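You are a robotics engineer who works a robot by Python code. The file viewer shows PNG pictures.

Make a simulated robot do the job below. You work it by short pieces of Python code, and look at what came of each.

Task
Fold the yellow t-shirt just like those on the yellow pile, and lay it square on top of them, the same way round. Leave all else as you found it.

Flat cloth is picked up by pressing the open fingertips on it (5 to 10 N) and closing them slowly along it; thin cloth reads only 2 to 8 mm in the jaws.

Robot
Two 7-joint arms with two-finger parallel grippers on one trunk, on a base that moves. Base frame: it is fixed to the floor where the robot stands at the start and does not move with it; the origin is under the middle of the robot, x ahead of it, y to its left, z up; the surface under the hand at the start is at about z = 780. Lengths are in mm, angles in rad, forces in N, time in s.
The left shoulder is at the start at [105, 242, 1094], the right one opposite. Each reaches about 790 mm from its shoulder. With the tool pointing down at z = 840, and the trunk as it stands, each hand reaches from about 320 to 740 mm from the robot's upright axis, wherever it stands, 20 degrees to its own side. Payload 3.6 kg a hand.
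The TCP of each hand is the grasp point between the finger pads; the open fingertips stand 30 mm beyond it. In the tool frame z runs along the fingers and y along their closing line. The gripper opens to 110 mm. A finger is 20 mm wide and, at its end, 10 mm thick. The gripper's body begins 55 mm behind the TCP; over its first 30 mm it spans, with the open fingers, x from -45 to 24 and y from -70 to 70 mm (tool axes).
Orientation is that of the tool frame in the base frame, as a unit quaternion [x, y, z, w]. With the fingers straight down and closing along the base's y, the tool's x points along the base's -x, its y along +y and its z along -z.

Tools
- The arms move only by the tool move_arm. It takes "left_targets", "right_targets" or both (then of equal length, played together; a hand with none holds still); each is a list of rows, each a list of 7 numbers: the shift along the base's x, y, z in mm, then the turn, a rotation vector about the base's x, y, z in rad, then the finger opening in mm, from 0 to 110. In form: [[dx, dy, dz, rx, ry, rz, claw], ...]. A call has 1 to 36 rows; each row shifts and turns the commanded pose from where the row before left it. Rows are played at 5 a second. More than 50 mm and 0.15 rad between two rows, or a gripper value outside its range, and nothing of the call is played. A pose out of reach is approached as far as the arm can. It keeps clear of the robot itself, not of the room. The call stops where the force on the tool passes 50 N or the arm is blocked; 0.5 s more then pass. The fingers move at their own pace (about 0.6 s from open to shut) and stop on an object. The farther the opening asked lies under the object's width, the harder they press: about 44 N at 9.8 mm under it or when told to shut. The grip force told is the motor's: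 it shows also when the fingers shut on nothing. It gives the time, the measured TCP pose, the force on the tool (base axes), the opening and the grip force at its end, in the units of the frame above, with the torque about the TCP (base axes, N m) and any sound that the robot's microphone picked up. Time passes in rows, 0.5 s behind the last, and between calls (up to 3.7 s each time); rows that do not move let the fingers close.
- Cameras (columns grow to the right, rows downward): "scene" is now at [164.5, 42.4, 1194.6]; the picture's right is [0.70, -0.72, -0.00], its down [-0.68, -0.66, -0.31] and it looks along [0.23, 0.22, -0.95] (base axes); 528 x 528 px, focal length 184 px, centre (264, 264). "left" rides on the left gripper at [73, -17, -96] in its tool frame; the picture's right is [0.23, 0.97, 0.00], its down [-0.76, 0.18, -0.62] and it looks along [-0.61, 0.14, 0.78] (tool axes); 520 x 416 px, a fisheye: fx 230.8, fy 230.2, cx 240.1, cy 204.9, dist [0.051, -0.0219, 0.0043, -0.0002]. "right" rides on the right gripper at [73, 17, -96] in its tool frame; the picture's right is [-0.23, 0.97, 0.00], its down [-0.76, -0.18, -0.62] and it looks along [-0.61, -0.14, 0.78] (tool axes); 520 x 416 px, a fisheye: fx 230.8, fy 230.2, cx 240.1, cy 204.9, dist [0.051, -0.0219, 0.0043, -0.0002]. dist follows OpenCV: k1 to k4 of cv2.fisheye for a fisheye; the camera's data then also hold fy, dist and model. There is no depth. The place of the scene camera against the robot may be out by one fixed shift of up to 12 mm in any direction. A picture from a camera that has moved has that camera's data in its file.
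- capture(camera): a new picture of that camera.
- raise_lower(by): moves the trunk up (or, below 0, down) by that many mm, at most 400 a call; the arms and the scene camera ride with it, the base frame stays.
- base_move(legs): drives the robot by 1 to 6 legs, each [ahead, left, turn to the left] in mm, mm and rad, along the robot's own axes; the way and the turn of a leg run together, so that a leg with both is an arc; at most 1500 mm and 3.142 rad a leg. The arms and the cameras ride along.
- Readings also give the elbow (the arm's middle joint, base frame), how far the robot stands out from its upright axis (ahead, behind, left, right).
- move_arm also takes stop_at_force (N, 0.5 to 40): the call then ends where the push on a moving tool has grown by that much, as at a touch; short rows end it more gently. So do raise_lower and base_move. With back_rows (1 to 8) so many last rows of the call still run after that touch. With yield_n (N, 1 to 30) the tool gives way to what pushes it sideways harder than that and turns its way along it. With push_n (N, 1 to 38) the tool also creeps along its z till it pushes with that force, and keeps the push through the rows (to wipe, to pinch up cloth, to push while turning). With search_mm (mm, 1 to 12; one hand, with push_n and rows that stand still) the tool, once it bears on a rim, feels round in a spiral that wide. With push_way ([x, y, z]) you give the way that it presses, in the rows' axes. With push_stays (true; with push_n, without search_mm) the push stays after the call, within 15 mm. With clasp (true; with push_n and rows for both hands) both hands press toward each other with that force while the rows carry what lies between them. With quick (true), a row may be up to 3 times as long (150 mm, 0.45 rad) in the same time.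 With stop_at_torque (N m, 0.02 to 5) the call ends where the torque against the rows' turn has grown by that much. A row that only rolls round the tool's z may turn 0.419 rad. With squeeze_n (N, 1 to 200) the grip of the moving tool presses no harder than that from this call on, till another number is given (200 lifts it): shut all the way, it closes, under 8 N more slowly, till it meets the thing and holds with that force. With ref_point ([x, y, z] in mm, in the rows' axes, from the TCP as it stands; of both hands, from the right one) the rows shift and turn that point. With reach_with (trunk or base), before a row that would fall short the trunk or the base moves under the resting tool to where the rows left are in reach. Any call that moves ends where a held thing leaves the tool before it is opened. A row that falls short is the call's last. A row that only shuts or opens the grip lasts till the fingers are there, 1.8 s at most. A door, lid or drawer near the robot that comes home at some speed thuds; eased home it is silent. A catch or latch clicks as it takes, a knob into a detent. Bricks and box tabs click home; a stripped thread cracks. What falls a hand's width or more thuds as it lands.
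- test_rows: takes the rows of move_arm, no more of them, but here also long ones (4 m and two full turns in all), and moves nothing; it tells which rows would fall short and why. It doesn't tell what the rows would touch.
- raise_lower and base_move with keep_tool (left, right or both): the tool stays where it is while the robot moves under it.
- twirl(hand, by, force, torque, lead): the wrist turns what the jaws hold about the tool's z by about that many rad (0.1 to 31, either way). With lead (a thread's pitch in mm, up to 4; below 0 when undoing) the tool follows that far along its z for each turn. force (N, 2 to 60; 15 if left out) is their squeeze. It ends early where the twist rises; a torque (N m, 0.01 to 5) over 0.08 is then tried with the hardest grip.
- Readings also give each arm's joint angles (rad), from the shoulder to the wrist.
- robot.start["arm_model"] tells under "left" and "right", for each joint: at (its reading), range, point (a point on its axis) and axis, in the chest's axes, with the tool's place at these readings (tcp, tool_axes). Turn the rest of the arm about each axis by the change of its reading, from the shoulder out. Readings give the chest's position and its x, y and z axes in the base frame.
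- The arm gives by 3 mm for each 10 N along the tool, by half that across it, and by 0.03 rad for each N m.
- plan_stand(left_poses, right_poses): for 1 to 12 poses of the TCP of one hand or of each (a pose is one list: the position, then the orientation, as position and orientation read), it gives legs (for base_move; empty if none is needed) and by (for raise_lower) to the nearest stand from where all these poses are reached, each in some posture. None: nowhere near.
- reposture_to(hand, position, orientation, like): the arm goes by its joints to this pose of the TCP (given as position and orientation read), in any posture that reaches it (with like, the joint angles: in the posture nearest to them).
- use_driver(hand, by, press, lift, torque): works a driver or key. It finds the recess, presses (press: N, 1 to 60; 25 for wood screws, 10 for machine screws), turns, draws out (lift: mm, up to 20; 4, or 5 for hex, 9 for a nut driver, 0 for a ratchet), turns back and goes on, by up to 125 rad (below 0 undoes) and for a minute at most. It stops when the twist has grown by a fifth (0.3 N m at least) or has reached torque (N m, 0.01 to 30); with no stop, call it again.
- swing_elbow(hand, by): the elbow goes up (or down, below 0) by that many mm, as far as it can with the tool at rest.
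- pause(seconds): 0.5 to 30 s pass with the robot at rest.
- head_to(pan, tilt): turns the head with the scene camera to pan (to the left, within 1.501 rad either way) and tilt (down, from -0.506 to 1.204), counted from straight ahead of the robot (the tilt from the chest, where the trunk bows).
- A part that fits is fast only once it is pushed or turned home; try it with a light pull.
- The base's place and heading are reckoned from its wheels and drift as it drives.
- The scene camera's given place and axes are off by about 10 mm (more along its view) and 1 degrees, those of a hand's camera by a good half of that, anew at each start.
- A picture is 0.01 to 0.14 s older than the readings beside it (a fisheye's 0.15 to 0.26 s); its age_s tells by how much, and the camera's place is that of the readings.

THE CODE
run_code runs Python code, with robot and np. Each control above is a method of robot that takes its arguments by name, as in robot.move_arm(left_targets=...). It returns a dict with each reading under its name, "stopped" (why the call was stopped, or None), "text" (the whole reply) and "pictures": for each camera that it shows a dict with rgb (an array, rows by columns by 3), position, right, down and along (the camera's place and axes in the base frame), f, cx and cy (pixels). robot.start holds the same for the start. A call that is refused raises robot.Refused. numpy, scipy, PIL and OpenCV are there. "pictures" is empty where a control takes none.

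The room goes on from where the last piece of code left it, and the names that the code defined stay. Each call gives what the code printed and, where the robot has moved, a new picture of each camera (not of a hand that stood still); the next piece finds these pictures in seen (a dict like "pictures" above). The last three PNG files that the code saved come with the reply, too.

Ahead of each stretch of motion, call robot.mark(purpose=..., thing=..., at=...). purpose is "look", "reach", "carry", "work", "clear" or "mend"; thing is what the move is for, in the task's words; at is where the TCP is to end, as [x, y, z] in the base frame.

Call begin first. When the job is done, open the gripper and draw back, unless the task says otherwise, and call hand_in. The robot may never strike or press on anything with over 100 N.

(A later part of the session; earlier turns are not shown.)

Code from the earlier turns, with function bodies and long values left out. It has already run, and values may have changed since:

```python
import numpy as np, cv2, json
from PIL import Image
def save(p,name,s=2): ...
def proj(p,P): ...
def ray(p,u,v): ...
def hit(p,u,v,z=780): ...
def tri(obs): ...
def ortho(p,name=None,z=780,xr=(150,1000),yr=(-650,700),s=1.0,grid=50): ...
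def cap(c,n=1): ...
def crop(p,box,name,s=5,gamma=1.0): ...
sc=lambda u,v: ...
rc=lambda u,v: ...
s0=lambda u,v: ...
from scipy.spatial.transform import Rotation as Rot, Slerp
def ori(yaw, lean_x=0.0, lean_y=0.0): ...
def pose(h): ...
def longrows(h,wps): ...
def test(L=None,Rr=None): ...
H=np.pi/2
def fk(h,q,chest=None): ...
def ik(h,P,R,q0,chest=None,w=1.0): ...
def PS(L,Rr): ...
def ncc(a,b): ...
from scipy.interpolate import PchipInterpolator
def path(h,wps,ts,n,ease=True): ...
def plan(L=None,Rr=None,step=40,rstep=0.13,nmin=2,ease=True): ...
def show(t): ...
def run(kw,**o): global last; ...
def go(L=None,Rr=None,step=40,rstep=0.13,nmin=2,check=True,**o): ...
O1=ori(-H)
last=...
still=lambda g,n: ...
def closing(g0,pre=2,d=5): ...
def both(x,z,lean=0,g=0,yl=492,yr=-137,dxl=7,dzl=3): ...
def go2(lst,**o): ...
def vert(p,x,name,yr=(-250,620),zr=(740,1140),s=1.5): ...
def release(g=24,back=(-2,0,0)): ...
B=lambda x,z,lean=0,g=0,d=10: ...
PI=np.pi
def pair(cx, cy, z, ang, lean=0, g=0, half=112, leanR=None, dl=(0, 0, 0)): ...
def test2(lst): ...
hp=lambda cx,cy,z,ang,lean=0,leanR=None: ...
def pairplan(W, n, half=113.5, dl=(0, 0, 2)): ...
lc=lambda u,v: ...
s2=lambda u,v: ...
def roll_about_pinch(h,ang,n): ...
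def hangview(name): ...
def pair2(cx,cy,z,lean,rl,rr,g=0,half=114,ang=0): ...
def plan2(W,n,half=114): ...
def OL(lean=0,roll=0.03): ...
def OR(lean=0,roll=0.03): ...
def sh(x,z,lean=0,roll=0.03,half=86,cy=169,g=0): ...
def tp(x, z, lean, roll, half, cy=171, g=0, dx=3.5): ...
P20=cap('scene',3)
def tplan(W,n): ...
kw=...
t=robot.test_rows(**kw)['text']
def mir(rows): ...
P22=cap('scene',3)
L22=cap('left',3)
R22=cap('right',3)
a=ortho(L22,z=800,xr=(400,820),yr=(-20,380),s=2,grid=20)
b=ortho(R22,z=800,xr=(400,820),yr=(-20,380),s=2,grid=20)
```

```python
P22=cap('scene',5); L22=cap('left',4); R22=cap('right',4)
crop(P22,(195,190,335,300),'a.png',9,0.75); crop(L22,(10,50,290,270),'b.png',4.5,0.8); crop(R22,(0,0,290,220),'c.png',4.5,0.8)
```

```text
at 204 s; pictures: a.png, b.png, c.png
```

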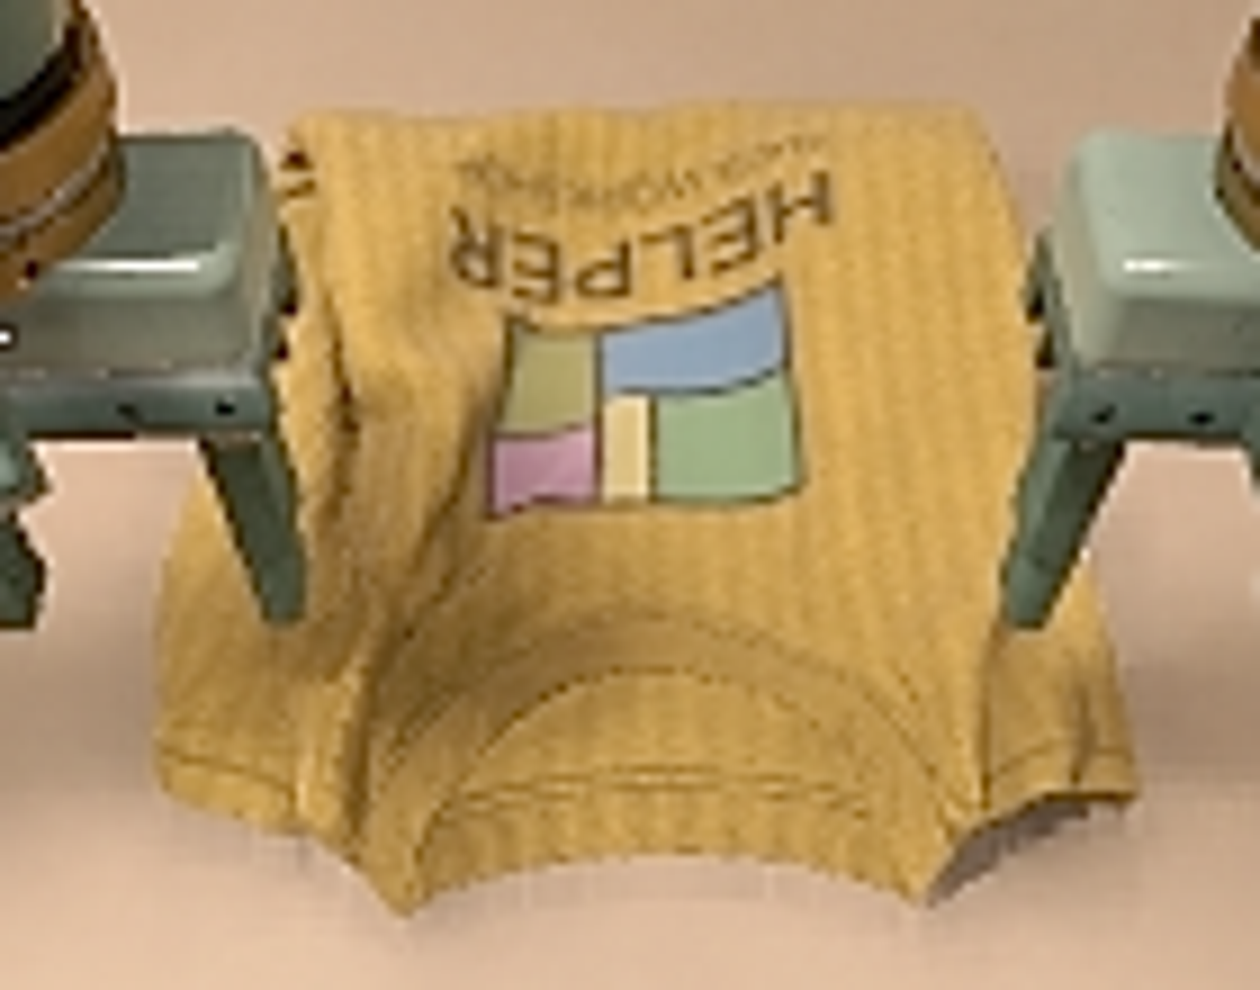

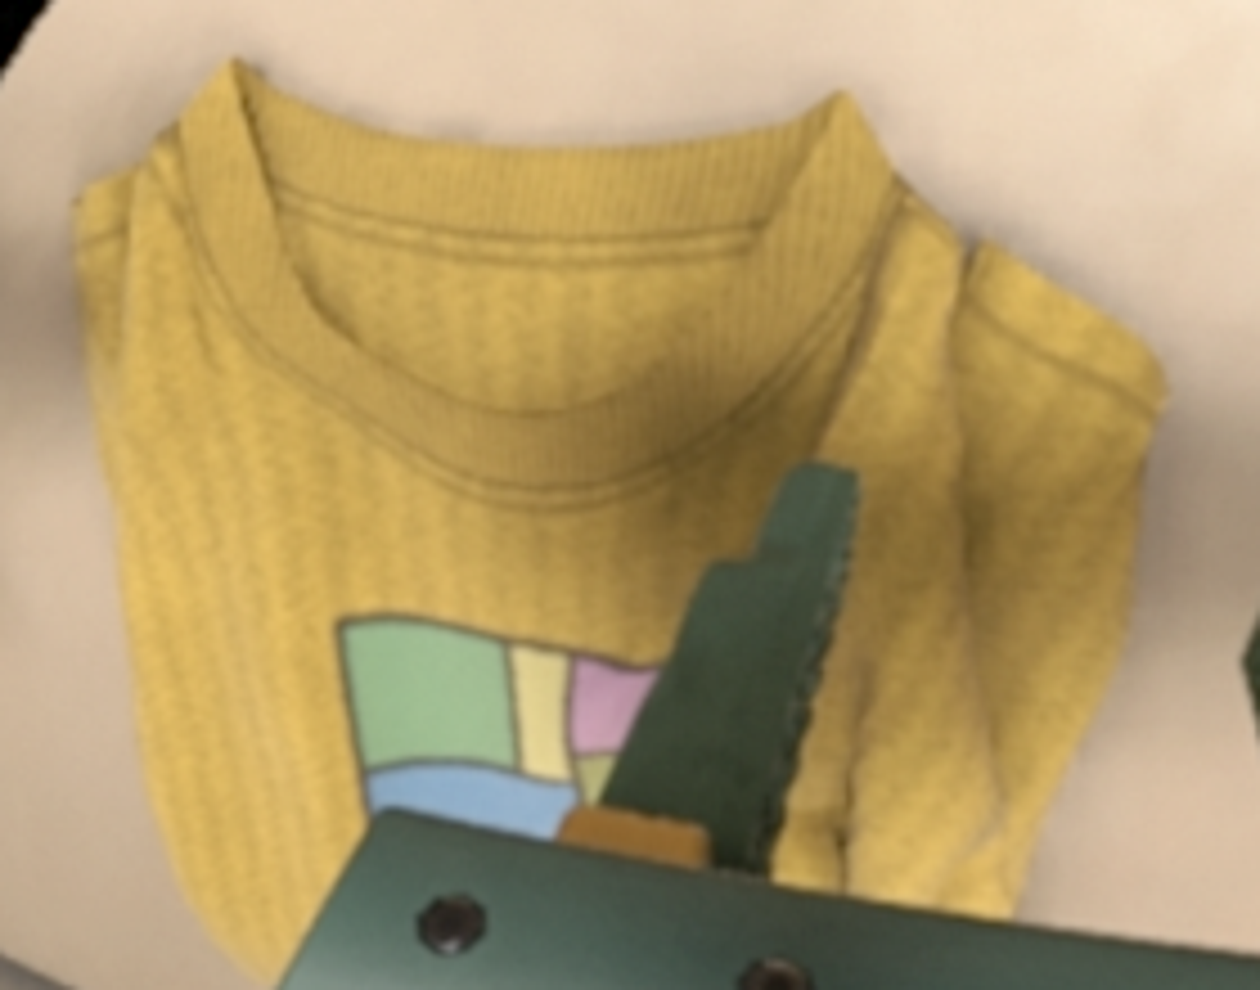

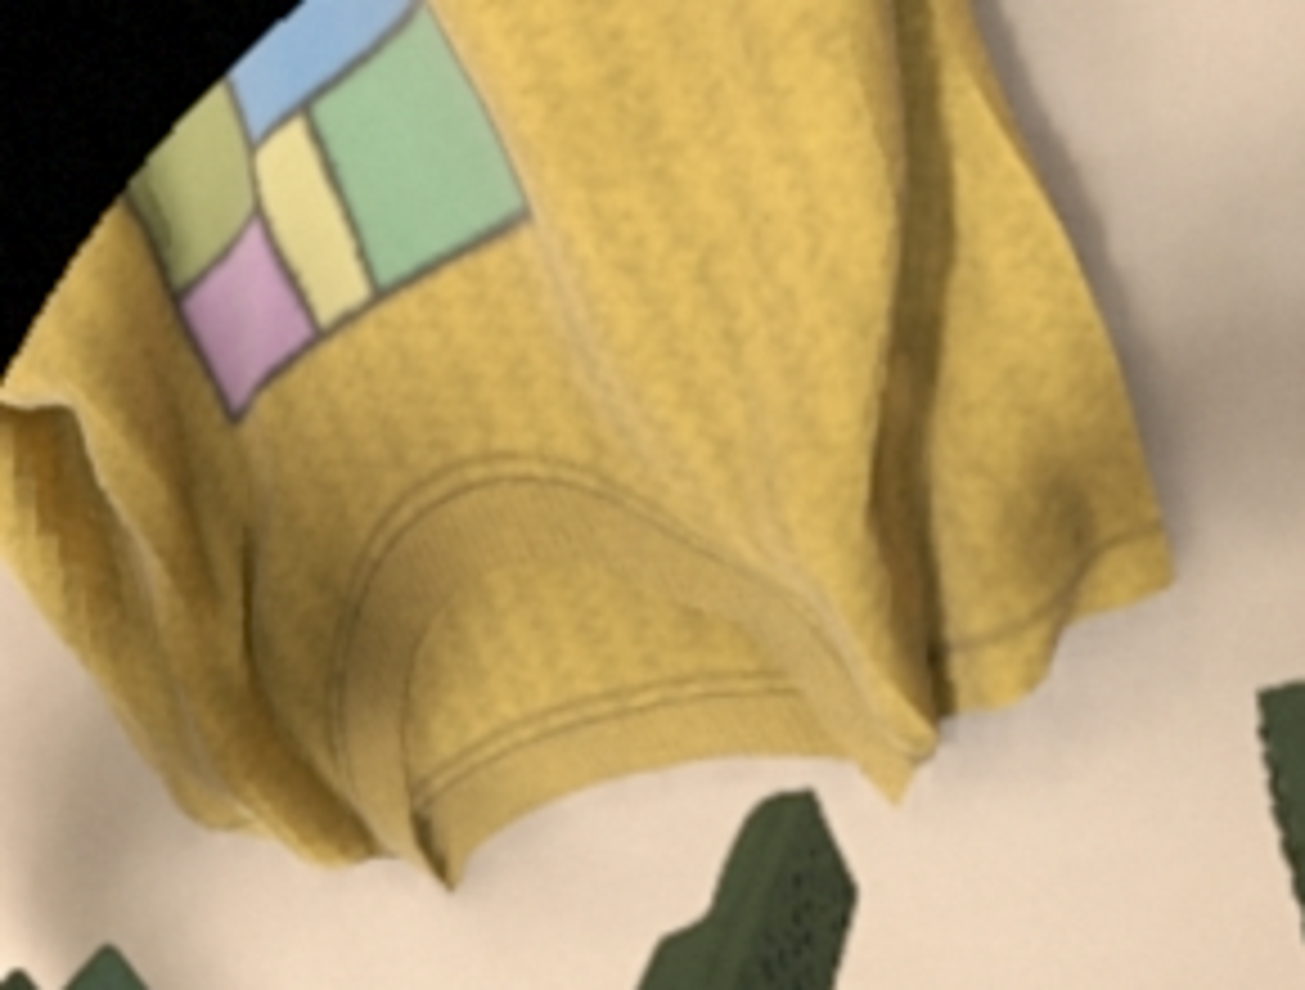

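```python
s_=lambda u,v:(P22,195+u/9-.5,190+v/9-.5); l_=lambda u,v:(L22,10+u/4.5-.5,50+v/4.5-.5); r_=lambda u,v:(R22,u/4.5-.5,v/4.5-.5)
for n,o in dict(green=[s_(802,490),l_(338,622),r_(530,212)],greenblue=[s_(787,372),l_(365,772),r_(420,0)],pink=[s_(492,520),r_(235,422)],yel=[s_(650,503),l_(508,640),r_(378,292)],
   tipL=[s_(408,915),l_(843,90),r_(452,890)],tipR=[s_(925,905),l_(235,58),r_(897,805)],hemR=[s_(1138,795),r_(1172,578)],kink=[s_(350,410),r_(70,405)],kink2=[l_(845,830),r_(70,405)]).items():
    X,e=tri(o); print(n,X.round(0),np.round(e,1))
```

```text
green [588. 120. 800.] [5.3 4.7 1.4]
greenblue [636. 124. 808.] [5.9 5.  1.4]
pink [580. 223. 790.] [2.6 2.6]
yel [591. 170. 789.] [3.9 4.  0.7]
tipL [437. 243. 784.] [5.3 5.7 2.7]
tipR [439.  94. 788.] [6.1 6.6 3.6]
hemR [475.  21. 781.] [1.5 1.5]
kink [613. 271. 803.] [1.8 1.8]
kink2 [615. 271. 806.] [4.7 4.7]
at 204 s; pictures: none, as the robot has not moved
```

```python
def wide(x,z,lean,g=0,yl=510,yr=-142,dxl=10,roll=0):
    return ((x+dxl,yl,z+3),Rot.from_rotvec([-roll,0,0])*ori(-H,lean),g),((x,yr,z),Rot.from_rotvec([roll,0,0])*ori(-H,lean),g)
Lpre=[((457,85,830),ori(0),50),((560,240,930),ori(-0.5),0)]
Rpre=[((470,-90,900),ori(-PI),50),((495,55,812),ori(-PI),50)]
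for x,z,l in [(690,1300,-0.8),(720,1300,-1.0),(660,1300,-0.7)]:
    s=[wide(560,1100,-0.3,0,450,-80),wide(x,z,l),wide(560,1150,-0.5),wide(400,1000,-0.2)]
    print(x,z,l,test(Lpre+[a for a,b in s],Rpre+[b for a,b in s]))
```

```text
690 1300 -0.8 every row is in reach
720 1300 -1.0 every row is in reach
660 1300 -0.7 every row is in reach
at 204 s; pictures: scene
```

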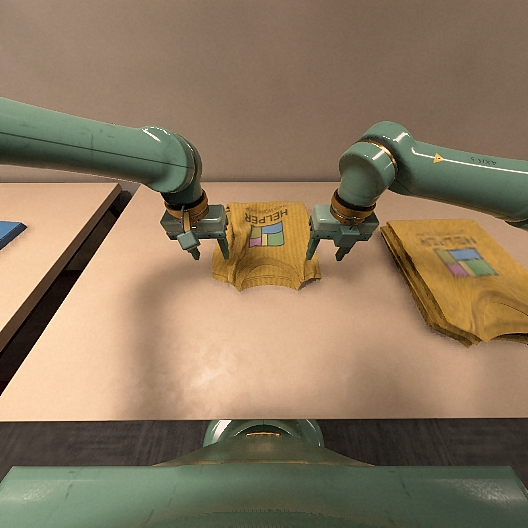

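```python
robot.mark(purpose="mend",thing="yellow t-shirt, take it by one side to refold",at=[457,86,850])
go([((470,180,890),ori(0),50),((457,86,850),ori(0),50)],[((485,-70,905),ori(-PI),50),((490,-120,900),ori(-PI),50)],step=30)
L23=cap('left',3); ortho(L23,'a.png',z=788,xr=(400,580),yr=(-20,220),s=4,grid=20)
```

```text
t 205.8 stopped: None
left [456.1, 86.0, 849.8] F [-0.5, 0.2, -0.1] open 50.3 grip 0.2 q [2.051, -0.147, -2.016, 1.461, 2.267, -1.347, 1.869]
right [489.7, -120.3, 899.7] F [-0.3, -0.2, 0.4] open 51.1 grip 0.0 q [1.812, 1.058, -1.58, 1.939, -2.19, 1.906, 0.264]
  * left joints allow a turn about the tool's z of: [5.411, -1.571]
  * right joints allow a turn about the tool's z of: [3.142, -3.316]
at 206 s; pictures: scene, right, left, a.png
```

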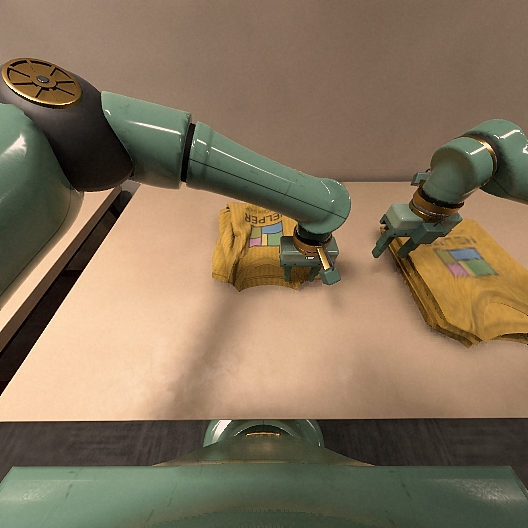

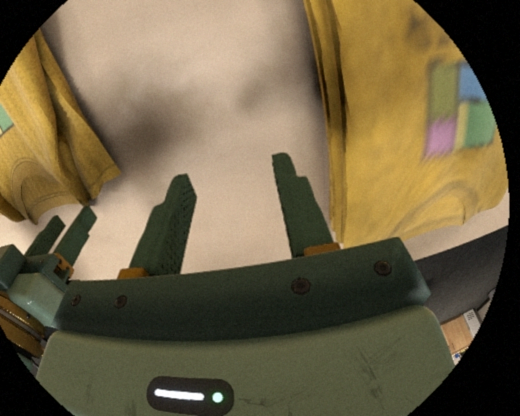

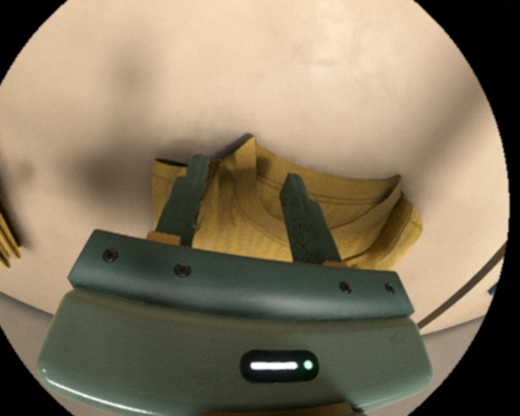

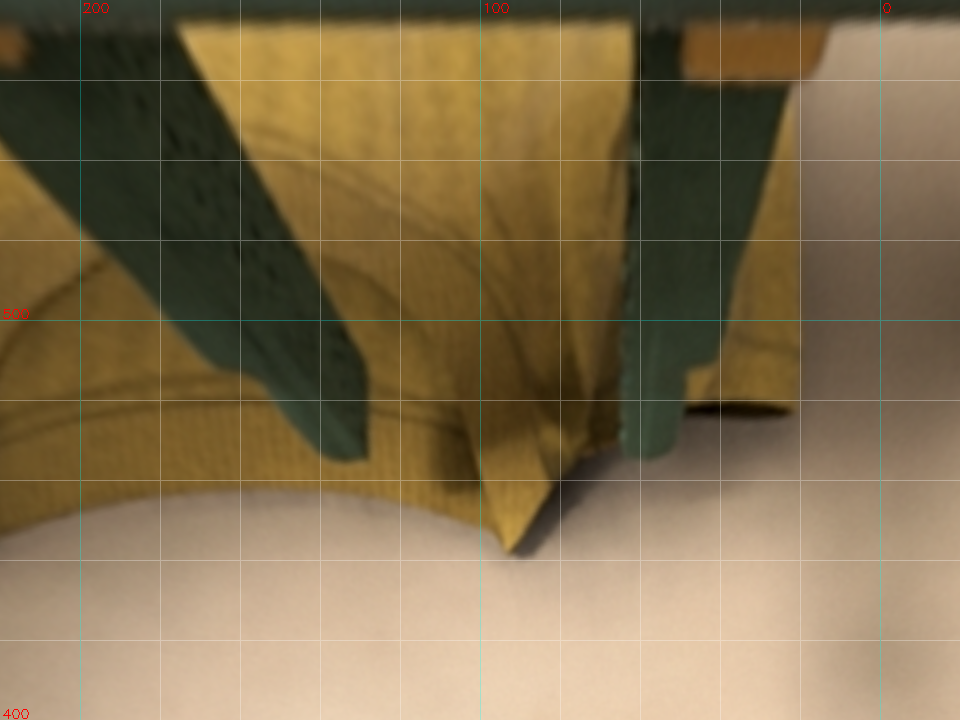

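```python
robot.mark(purpose="mend",thing="yellow t-shirt, pinch the collar's side",at=[455,85,812])
go([((455,85,818),ori(0),50)],None,step=15,nmin=3)
run(dict(left_targets=still(50,6)),push_n=7)
if last['left_ft_force'][2]>3:
    run(dict(left_targets=[[0,0,0,0,0,0,g] for g in (42,34,26,18,10,0)]),push_n=7)
    print(last['left_opening'])
    if last['left_opening']>1.2:
        robot.mark(purpose="mend",thing="yellow t-shirt, lift the collar aside",at=[560,230,960])
        go([((465,95,860),ori(-0.05),0),((510,160,930),ori(-0.25),0),((560,230,960),ori(-0.5),0)],None,step=22)
```

```text
t 206.8 stopped: None
left [455.3, 84.3, 818.5] F [-0.4, 0.2, -0.2] open 50.3 grip 0.1 q [1.983, -0.164, -2.049, 1.435, 2.199, -1.304, 1.859]
right [489.6, -120.0, 899.8] F [-0.2, -0.1, 0.3] open 51.1 grip 0.0 q [1.812, 1.056, -1.581, 1.939, -2.19, 1.908, 0.265]
  * left joints allow a turn about the tool's z of: [5.236, -1.571]
t 208.1 stopped: None
left [455.4, 84.4, 812.9] F [-1.0, 0.7, 7.0] open 50.3 grip 0.7 q [1.97, -0.173, -2.056, 1.422, 2.192, -1.302, 1.859]
right [489.2, -120.0, 899.8] F [-0.3, -0.1, 0.4] open 51.1 grip 0.0 q [1.81, 1.056, -1.581, 1.939, -2.19, 1.906, 0.265]
  * left joints allow a turn about the tool's z of: [5.236, -1.571]
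t 219.7 stopped: None
left [455.3, 84.8, 813.2] F [-0.9, 1.5, 6.5] open 3.3 grip 14.5 q [1.972, -0.168, -2.054, 1.428, 2.185, -1.299, 1.857]
right [489.2, -119.9, 900.1] F [-0.1, -0.2, 0.1] open 51.1 grip 0.1 q [1.812, 1.056, -1.581, 1.939, -2.19, 1.908, 0.265]
  * left joints allow a turn about the tool's z of: [5.236, -1.571]
3.3
t 222.6 stopped: None
left [560.7, 230.2, 956.8] F [-0.5, -0.4, -0.6] open 3.0 grip 14.4 q [2.103, 0.265, -1.829, 1.41, 2.419, -1.735, 1.122]
right [489.7, -120.0, 899.7] F [0.0, 0.1, 0.3] open 51.1 grip 0.1 q [1.812, 1.056, -1.58, 1.939, -2.19, 1.908, 0.265]
  * left joints allow a turn about the tool's z of: [4.712, -2.269]
at 223 s; pictures: scene, left
```

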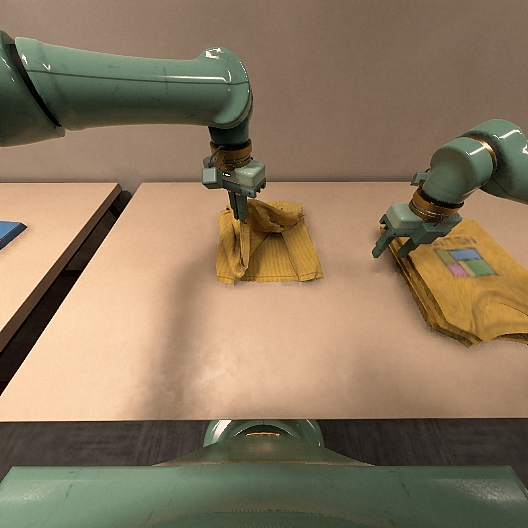

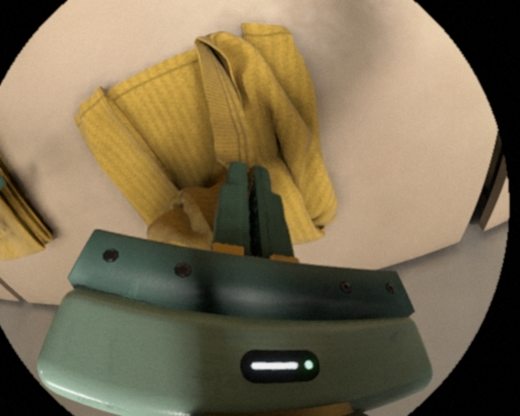

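```python
P24=cap('scene',3); L24=cap('left',2)
a=ortho(P24,z=788,xr=(420,700),yr=(-40,200),s=3,grid=20); b=ortho(L24,z=788,xr=(420,700),yr=(-40,200),s=3,grid=20)
Image.fromarray(np.hstack([a,b])).save('a.png')
```

```text
at 223 s; pictures: a.png
```

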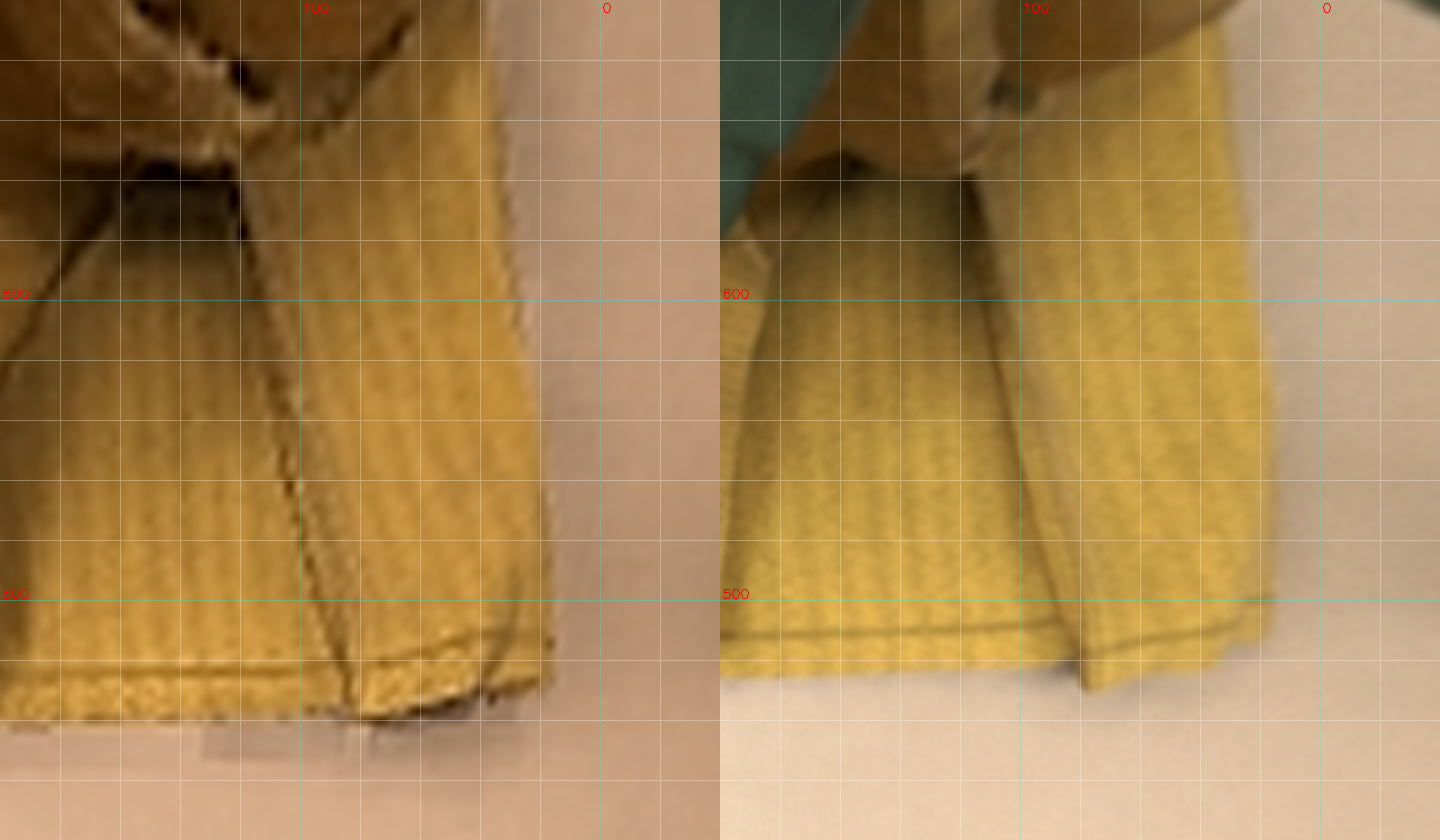

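```python
robot.mark(purpose="mend",thing="yellow t-shirt, pinch the hem corner",at=[492,51,812])
go(None,[((492,10,885),ori(-PI),46),((492,50,845),ori(-PI),46),((492,51,820),ori(-PI),46)],step=25)
run(dict(right_targets=still(46,6)),push_n=8)
if last['right_ft_force'][2]>3:
    run(dict(right_targets=[[0,0,0,0,0,0,g] for g in (38,30,22,14,0)]),push_n=8)
```

```text
t 225.6 stopped: None
left [560.5, 230.1, 956.9] F [-0.2, -0.3, -0.5] open 3.0 grip 14.5 q [2.103, 0.265, -1.831, 1.41, 2.419, -1.735, 1.124]
right [491.7, 51.5, 820.0] F [-0.3, -0.3, 0.7] open 45.1 grip 0.0 q [1.607, 0.586, -1.581, 1.841, -2.337, 1.805, 0.693]
  * right joints allow a turn about the tool's z of: [2.618, -3.84]
t 227.0 stopped: None
left [560.2, 229.9, 957.0] F [-0.1, 0.1, -0.5] open 3.0 grip 14.1 q [2.103, 0.264, -1.831, 1.41, 2.419, -1.733, 1.124]
right [491.9, 51.3, 811.8] F [-0.7, -1.3, 6.2] open 45.1 grip 0.1 q [1.59, 0.585, -1.585, 1.831, -2.346, 1.785, 0.695]
  * right joints allow a turn about the tool's z of: [2.618, -3.84]
t 234.6 stopped: None
left [560.3, 230.2, 957.1] F [-0.2, -0.1, -0.7] open 3.0 grip 14.4 q [2.103, 0.265, -1.831, 1.41, 2.419, -1.735, 1.124]
right [492.0, 51.8, 811.8] F [0.4, 0.9, 8.8] open 7.4 grip 8.4 q [1.59, 0.585, -1.583, 1.829, -2.342, 1.785, 0.695]
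  * right joints allow a turn about the tool's z of: [2.618, -3.84]
at 235 s; pictures: scene, right
```

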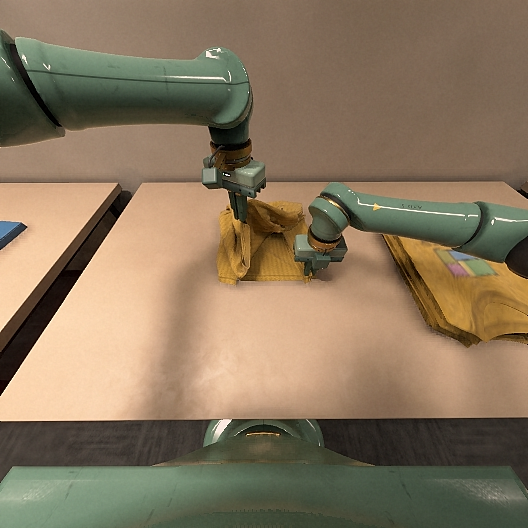

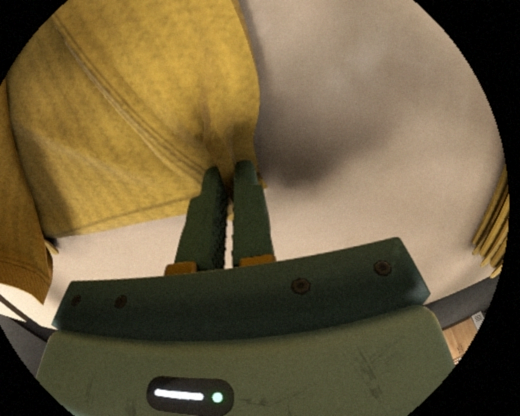

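```python
robot.mark(purpose="mend",thing="yellow t-shirt, let it hang open",at=[710,512,1303])
Lw=[((590,290,1020),ori(-0.8,-0.1),0),((650,430,1165),ori(-1.3,-0.5),0),((712,512,1303),ori(-H,-0.9),0)]
Rw=[((530,15,930),ori(-PI+0.5,-0.1),0),((625,-80,1140),ori(-H-0.35,-0.5),0),((702,-136,1300),ori(-H,-0.9),0)]
go(Lw,Rw,step=24,rstep=0.1)
P25=cap('scene',2); save(P25,'a.png')
```

```text
t 239.8 stopped: None
left [712.3, 511.4, 1302.6] F [-0.7, -1.9, -1.9] open 3.3 grip 14.4 q [2.316, 0.557, -1.262, 0.855, 1.777, -1.71, -0.782]
right [702.6, -136.0, 1296.8] F [-0.1, 0.8, -0.4] open 4.8 grip 44.2 q [2.447, 0.6, -1.588, 0.99, -2.126, 1.559, -1.62]
  * left joints allow a turn about the tool's z of: [2.094, -3.84]
  * right joints allow a turn about the tool's z of: [4.887, -1.396]
at 241 s; pictures: scene, right, left, a.png
```

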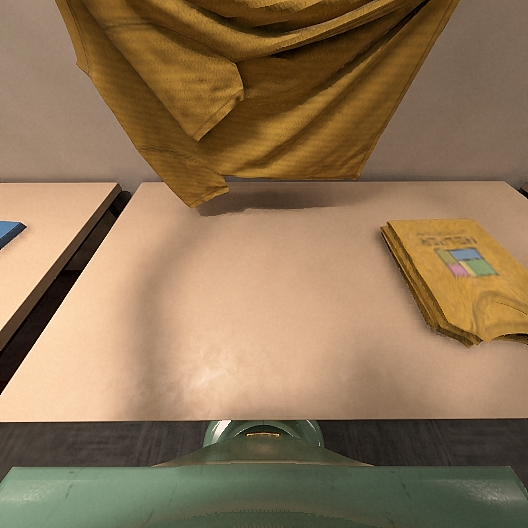

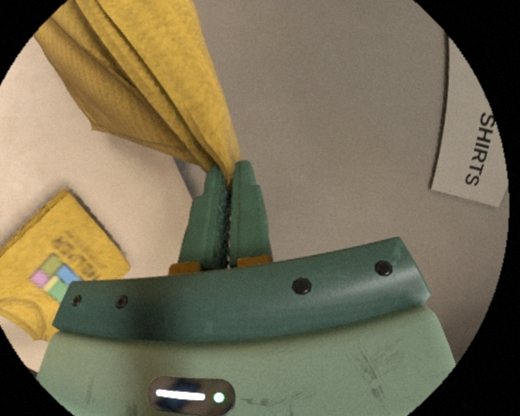

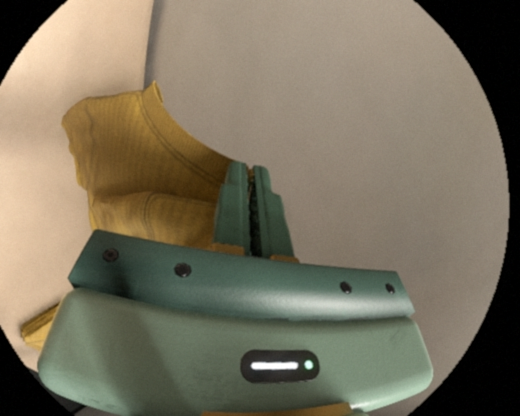

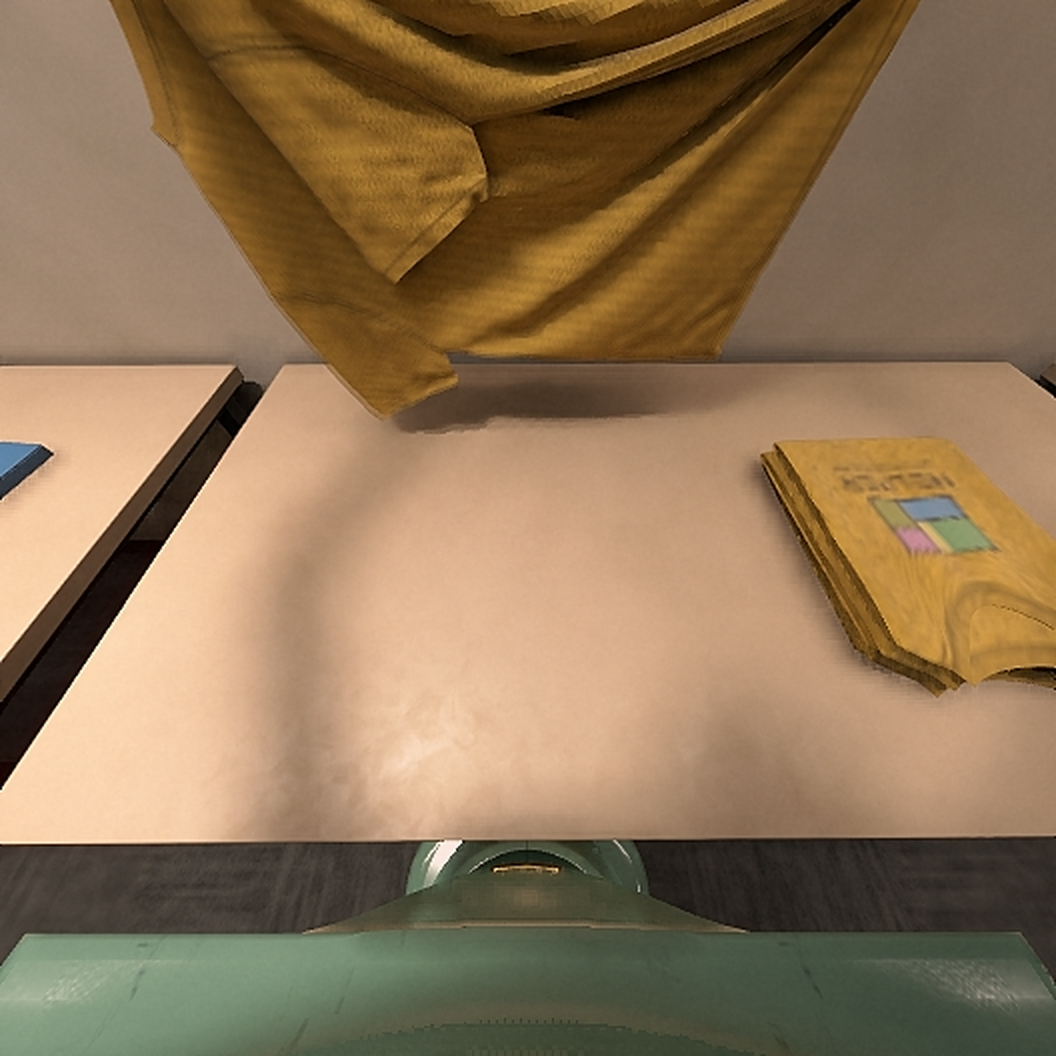

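```python
w=lambda x,z,l,d,yl=519,yr=-139: wide(x,z,l,0,yl,yr,d)
seq=[w(680,1265,-0.85,20),w(550,1130,-0.45,32),w(415,985,0.0,38),w(322,885,0.33,40),w(278,832,0.38,40)]
kw=plan([a for a,b in seq],[b for a,b in seq],step=22,rstep=0.1); print(len(kw['left_targets']))
t=robot.test_rows(**kw)['text']; print(t)
if 'every row' in t:
    robot.mark(purpose="mend",thing="yellow t-shirt, lay it flat again",at=[318,519,835])
    run(kw)
    P26=cap('scene',3); ortho(P26,'a.png',z=785)
```

```text
29
every row is in reach
t 248.3 stopped: None
left [318.0, 519.7, 835.0] F [-0.1, -0.4, 0.8] open 3.0 grip 14.0 q [1.765, 1.391, -1.822, 2.26, 2.292, -1.934, -0.077]
right [276.7, -139.8, 832.7] F [-0.1, 0.4, 0.3] open 4.4 grip 43.6 q [1.963, 1.4, -2.086, 2.433, -2.086, 1.817, -1.134]
  * left joints allow a turn about the tool's z of: [2.967, -3.142]
  * right joints allow a turn about the tool's z of: [4.189, -1.92]
at 248 s; pictures: scene, right, left, a.png
```

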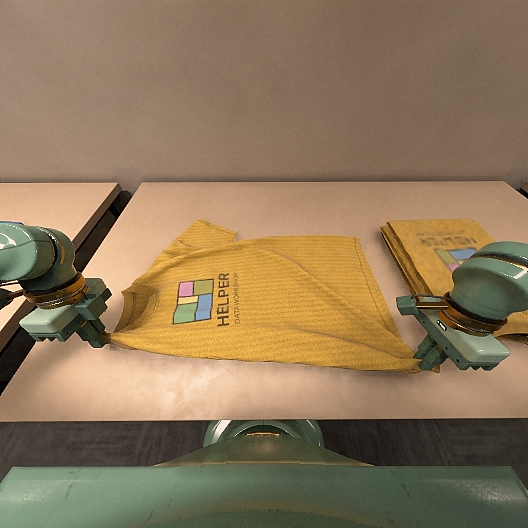

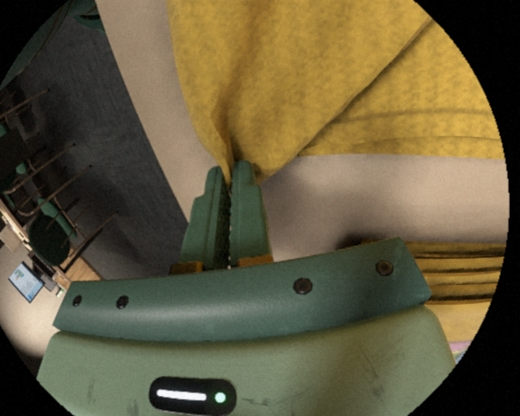

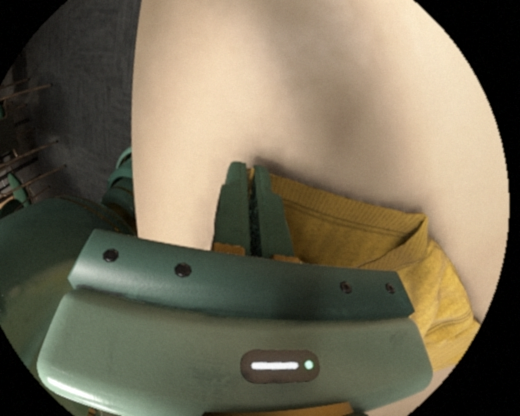

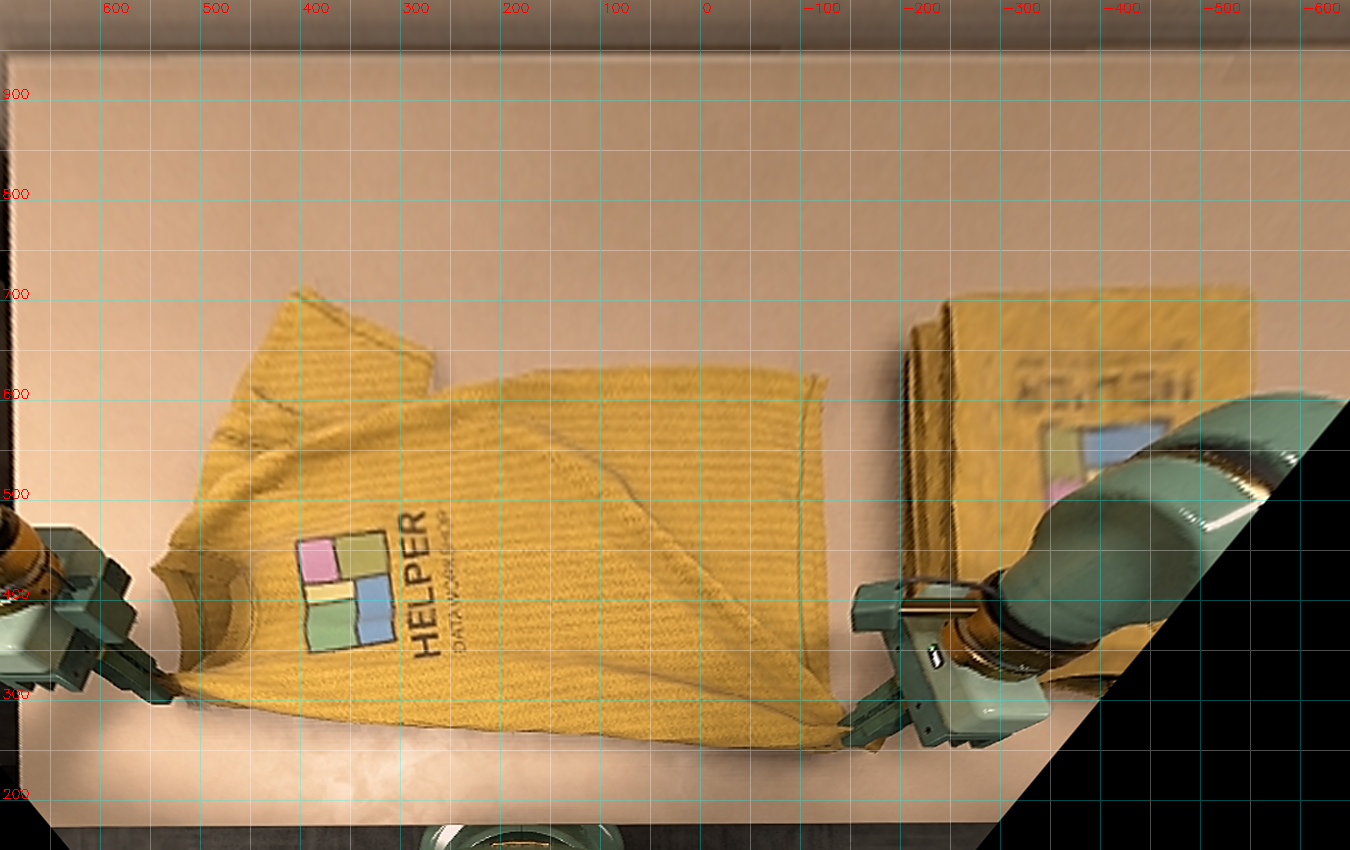

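```python
robot.mark(purpose="clear",thing="yellow t-shirt",at=[325,519,875])
rel=[[0,0,0,0,0,0,26],[3,0,10,0,0,0,26],[10,0,22,0,0,0,26]]
run(dict(left_targets=rel,right_targets=rel))
robot.mark(purpose="reach",thing="yellow t-shirt, far fold line",at=[503,495,872])
go([((410,510,900),ori(-H,0.15),40),((503,495,872),O1,50)],[((390,-125,900),ori(-H,0.15),40),((521,-105,870),O1,50)],step=32)
P27=cap('scene',3); L27=cap('left',3); R27=cap('right',3)
ortho(P27,'a.png',z=785)
a=ortho(L27,z=785,xr=(300,740),yr=(350,620),s=2.4,grid=20); b=ortho(R27,z=785,xr=(300,740),yr=(-220,50),s=2.4,grid=20)
Image.fromarray(np.hstack([a,b])).save('b.png')
```

```text
t 250.2 stopped: None
left [330.7, 519.9, 867.5] F [-0.2, -0.3, 0.6] open 26.3 grip 0.0 q [1.904, 1.374, -1.852, 2.239, 2.435, -2.032, -0.03]
right [291.2, -139.4, 863.9] F [0.1, 0.0, 0.3] open 25.5 grip 0.1 q [2.03, 1.386, -2.023, 2.407, -2.025, 1.923, -1.197]
  * left joints allow a turn about the tool's z of: [2.967, -3.142]
  * right joints allow a turn about the tool's z of: [4.189, -1.745]
t 253.2 stopped: None
left [502.6, 495.0, 872.1] F [-0.5, -0.3, -0.3] open 51.1 grip 0.1 q [1.812, 1.079, -1.667, 1.874, 2.089, -1.78, -0.216]
right [520.5, -105.2, 870.2] F [-0.4, -0.1, 0.4] open 50.3 grip 0.0 q [1.974, 0.927, -1.887, 1.801, -2.012, 1.648, -1.216]
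  * left joints allow a turn about the tool's z of: [3.316, -3.316]
  * right joints allow a turn about the tool's z of: [4.712, -1.745]
at 253 s; pictures: scene, right, left, a.png, b.png
```

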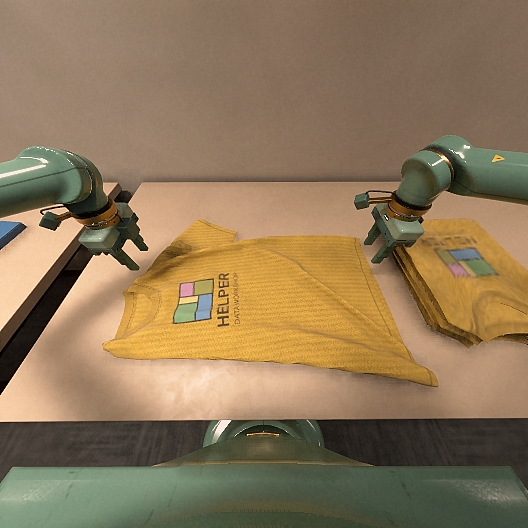

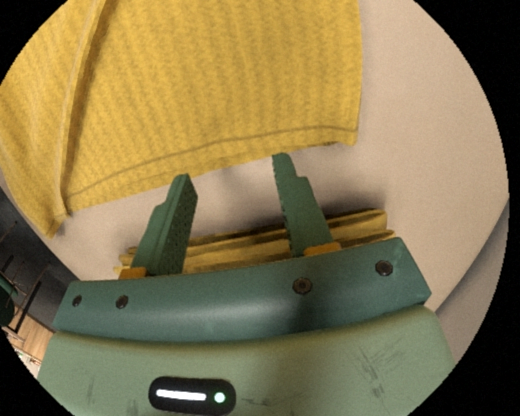

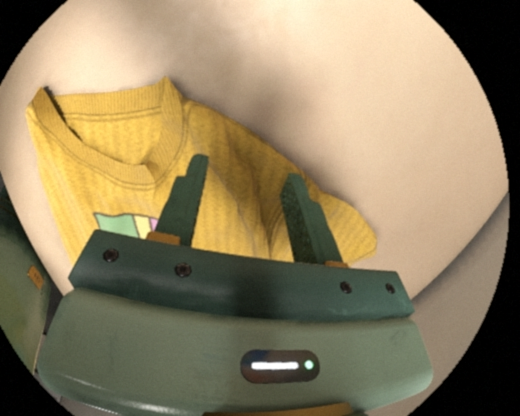

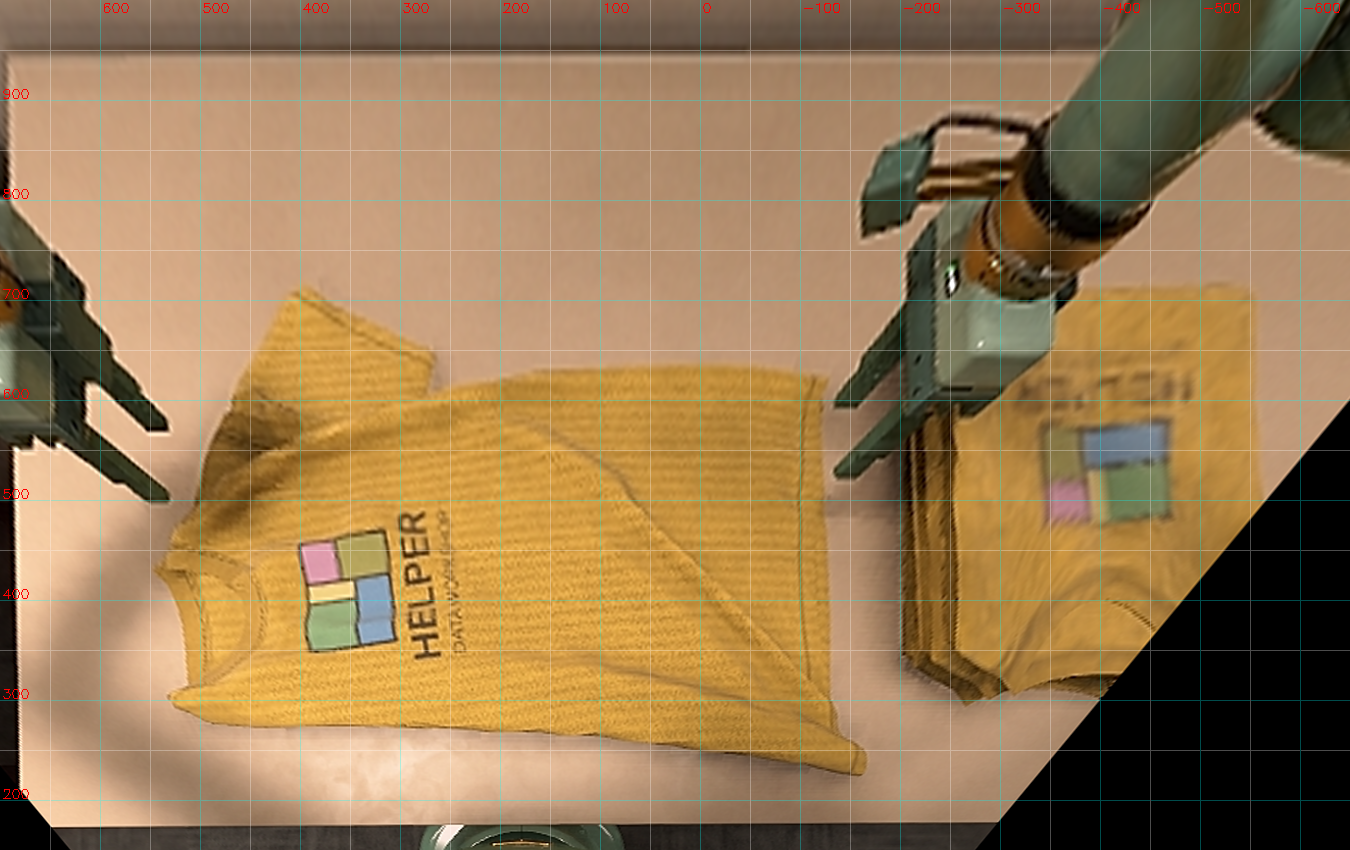

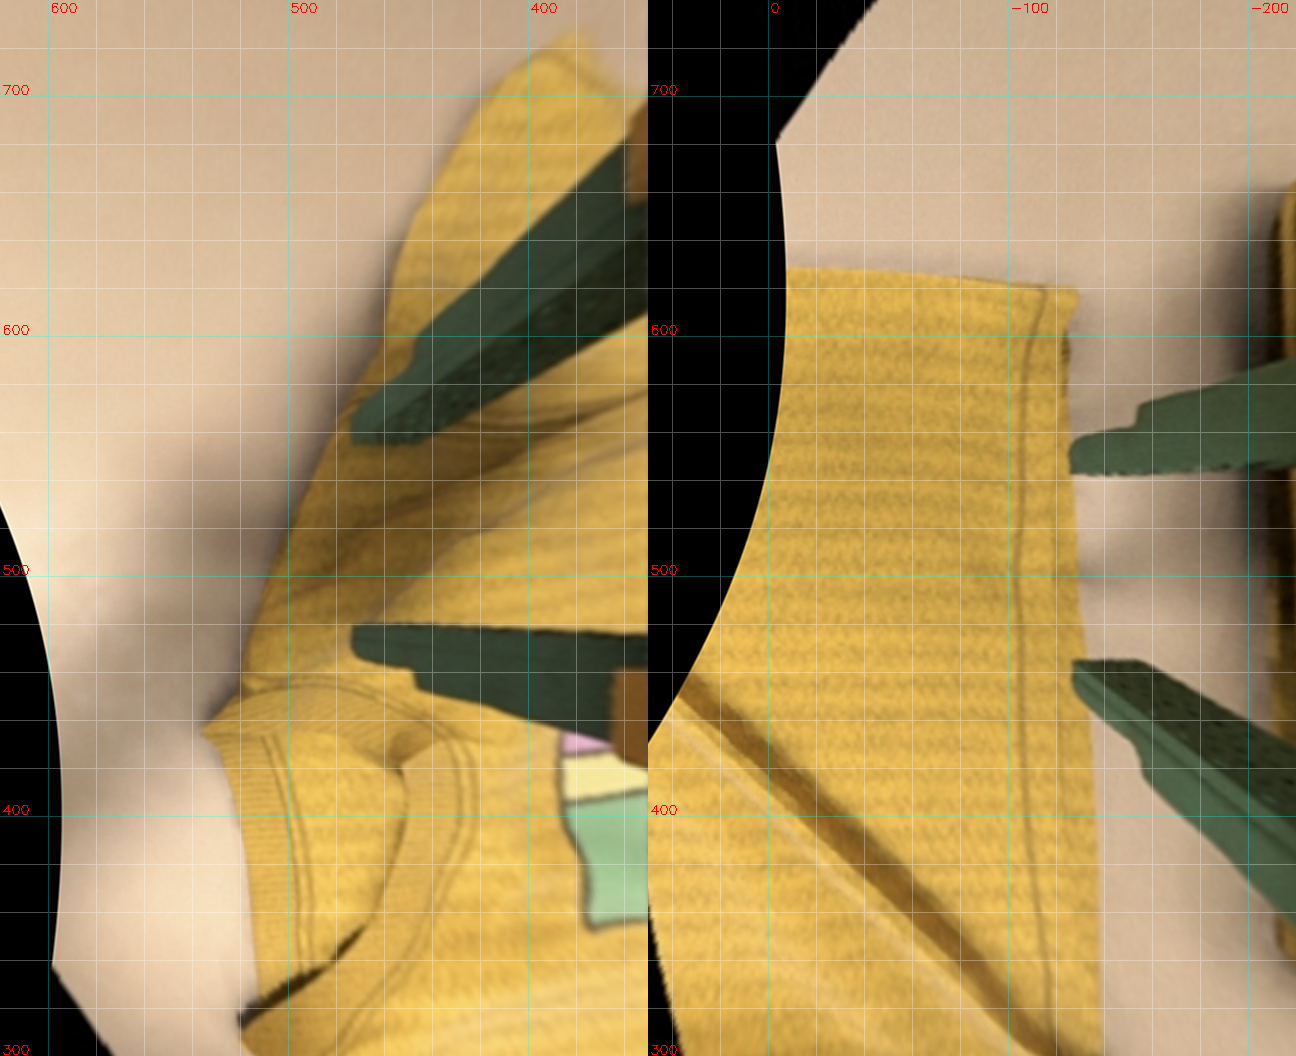

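```python
robot.mark(purpose="reach",thing="yellow t-shirt, far fold line",at=[493,483,813])
go([((493,483,819),O1,50)],[((522,-109,816),O1,50)],step=20,nmin=4)
robot.mark(purpose="work",thing="yellow t-shirt, pinch far fold line",at=[493,483,813])
run(dict(left_targets=still(50,6),right_targets=still(50,6)),push_n=7)
cl=[[0,0,0,0,0,0,g] for g in (42,34,26,18,10,0)]
if min(last['left_ft_force'][2],last['right_ft_force'][2])>3:
    run(dict(left_targets=cl,right_targets=cl),push_n=7)
```

```text
t 254.9 stopped: None
left [493.4, 483.1, 818.5] F [-0.5, 0.0, -0.2] open 50.3 grip 0.0 q [1.709, 1.052, -1.712, 1.883, 1.937, -1.63, -0.234]
right [521.6, -109.2, 815.4] F [0.0, 0.0, 0.0] open 50.3 grip 0.1 q [1.843, 0.92, -1.894, 1.761, -2.047, 1.51, -1.173]
  * left joints allow a turn about the tool's z of: [2.793, -3.316]
  * right joints allow a turn about the tool's z of: [4.712, -1.92]
t 256.3 stopped: None
left [492.8, 483.0, 813.3] F [-0.1, 0.8, 7.5] open 50.3 grip 0.1 q [1.693, 1.051, -1.712, 1.88, 1.918, -1.616, -0.239]
right [521.3, -109.3, 810.1] F [0.3, -0.7, 6.2] open 50.3 grip 0.1 q [1.829, 0.915, -1.894, 1.754, -2.053, 1.497, -1.166]
  * left joints allow a turn about the tool's z of: [2.793, -3.316]
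  * right joints allow a turn about the tool's z of: [4.538, -1.92]
t 280.1 stopped: None
left [492.8, 482.9, 813.3] F [0.1, -1.0, 7.5] open 3.3 grip 44.1 q [1.684, 1.052, -1.702, 1.876, 1.922, -1.616, -0.244]
right [521.4, -109.5, 810.1] F [0.6, 1.4, 6.9] open 4.1 grip 13.4 q [1.826, 0.918, -1.888, 1.756, -2.053, 1.496, -1.164]
  * left joints allow a turn about the tool's z of: [2.793, -3.316]
  * right joints allow a turn about the tool's z of: [4.538, -1.92]
at 280 s; pictures: scene, right, left
```

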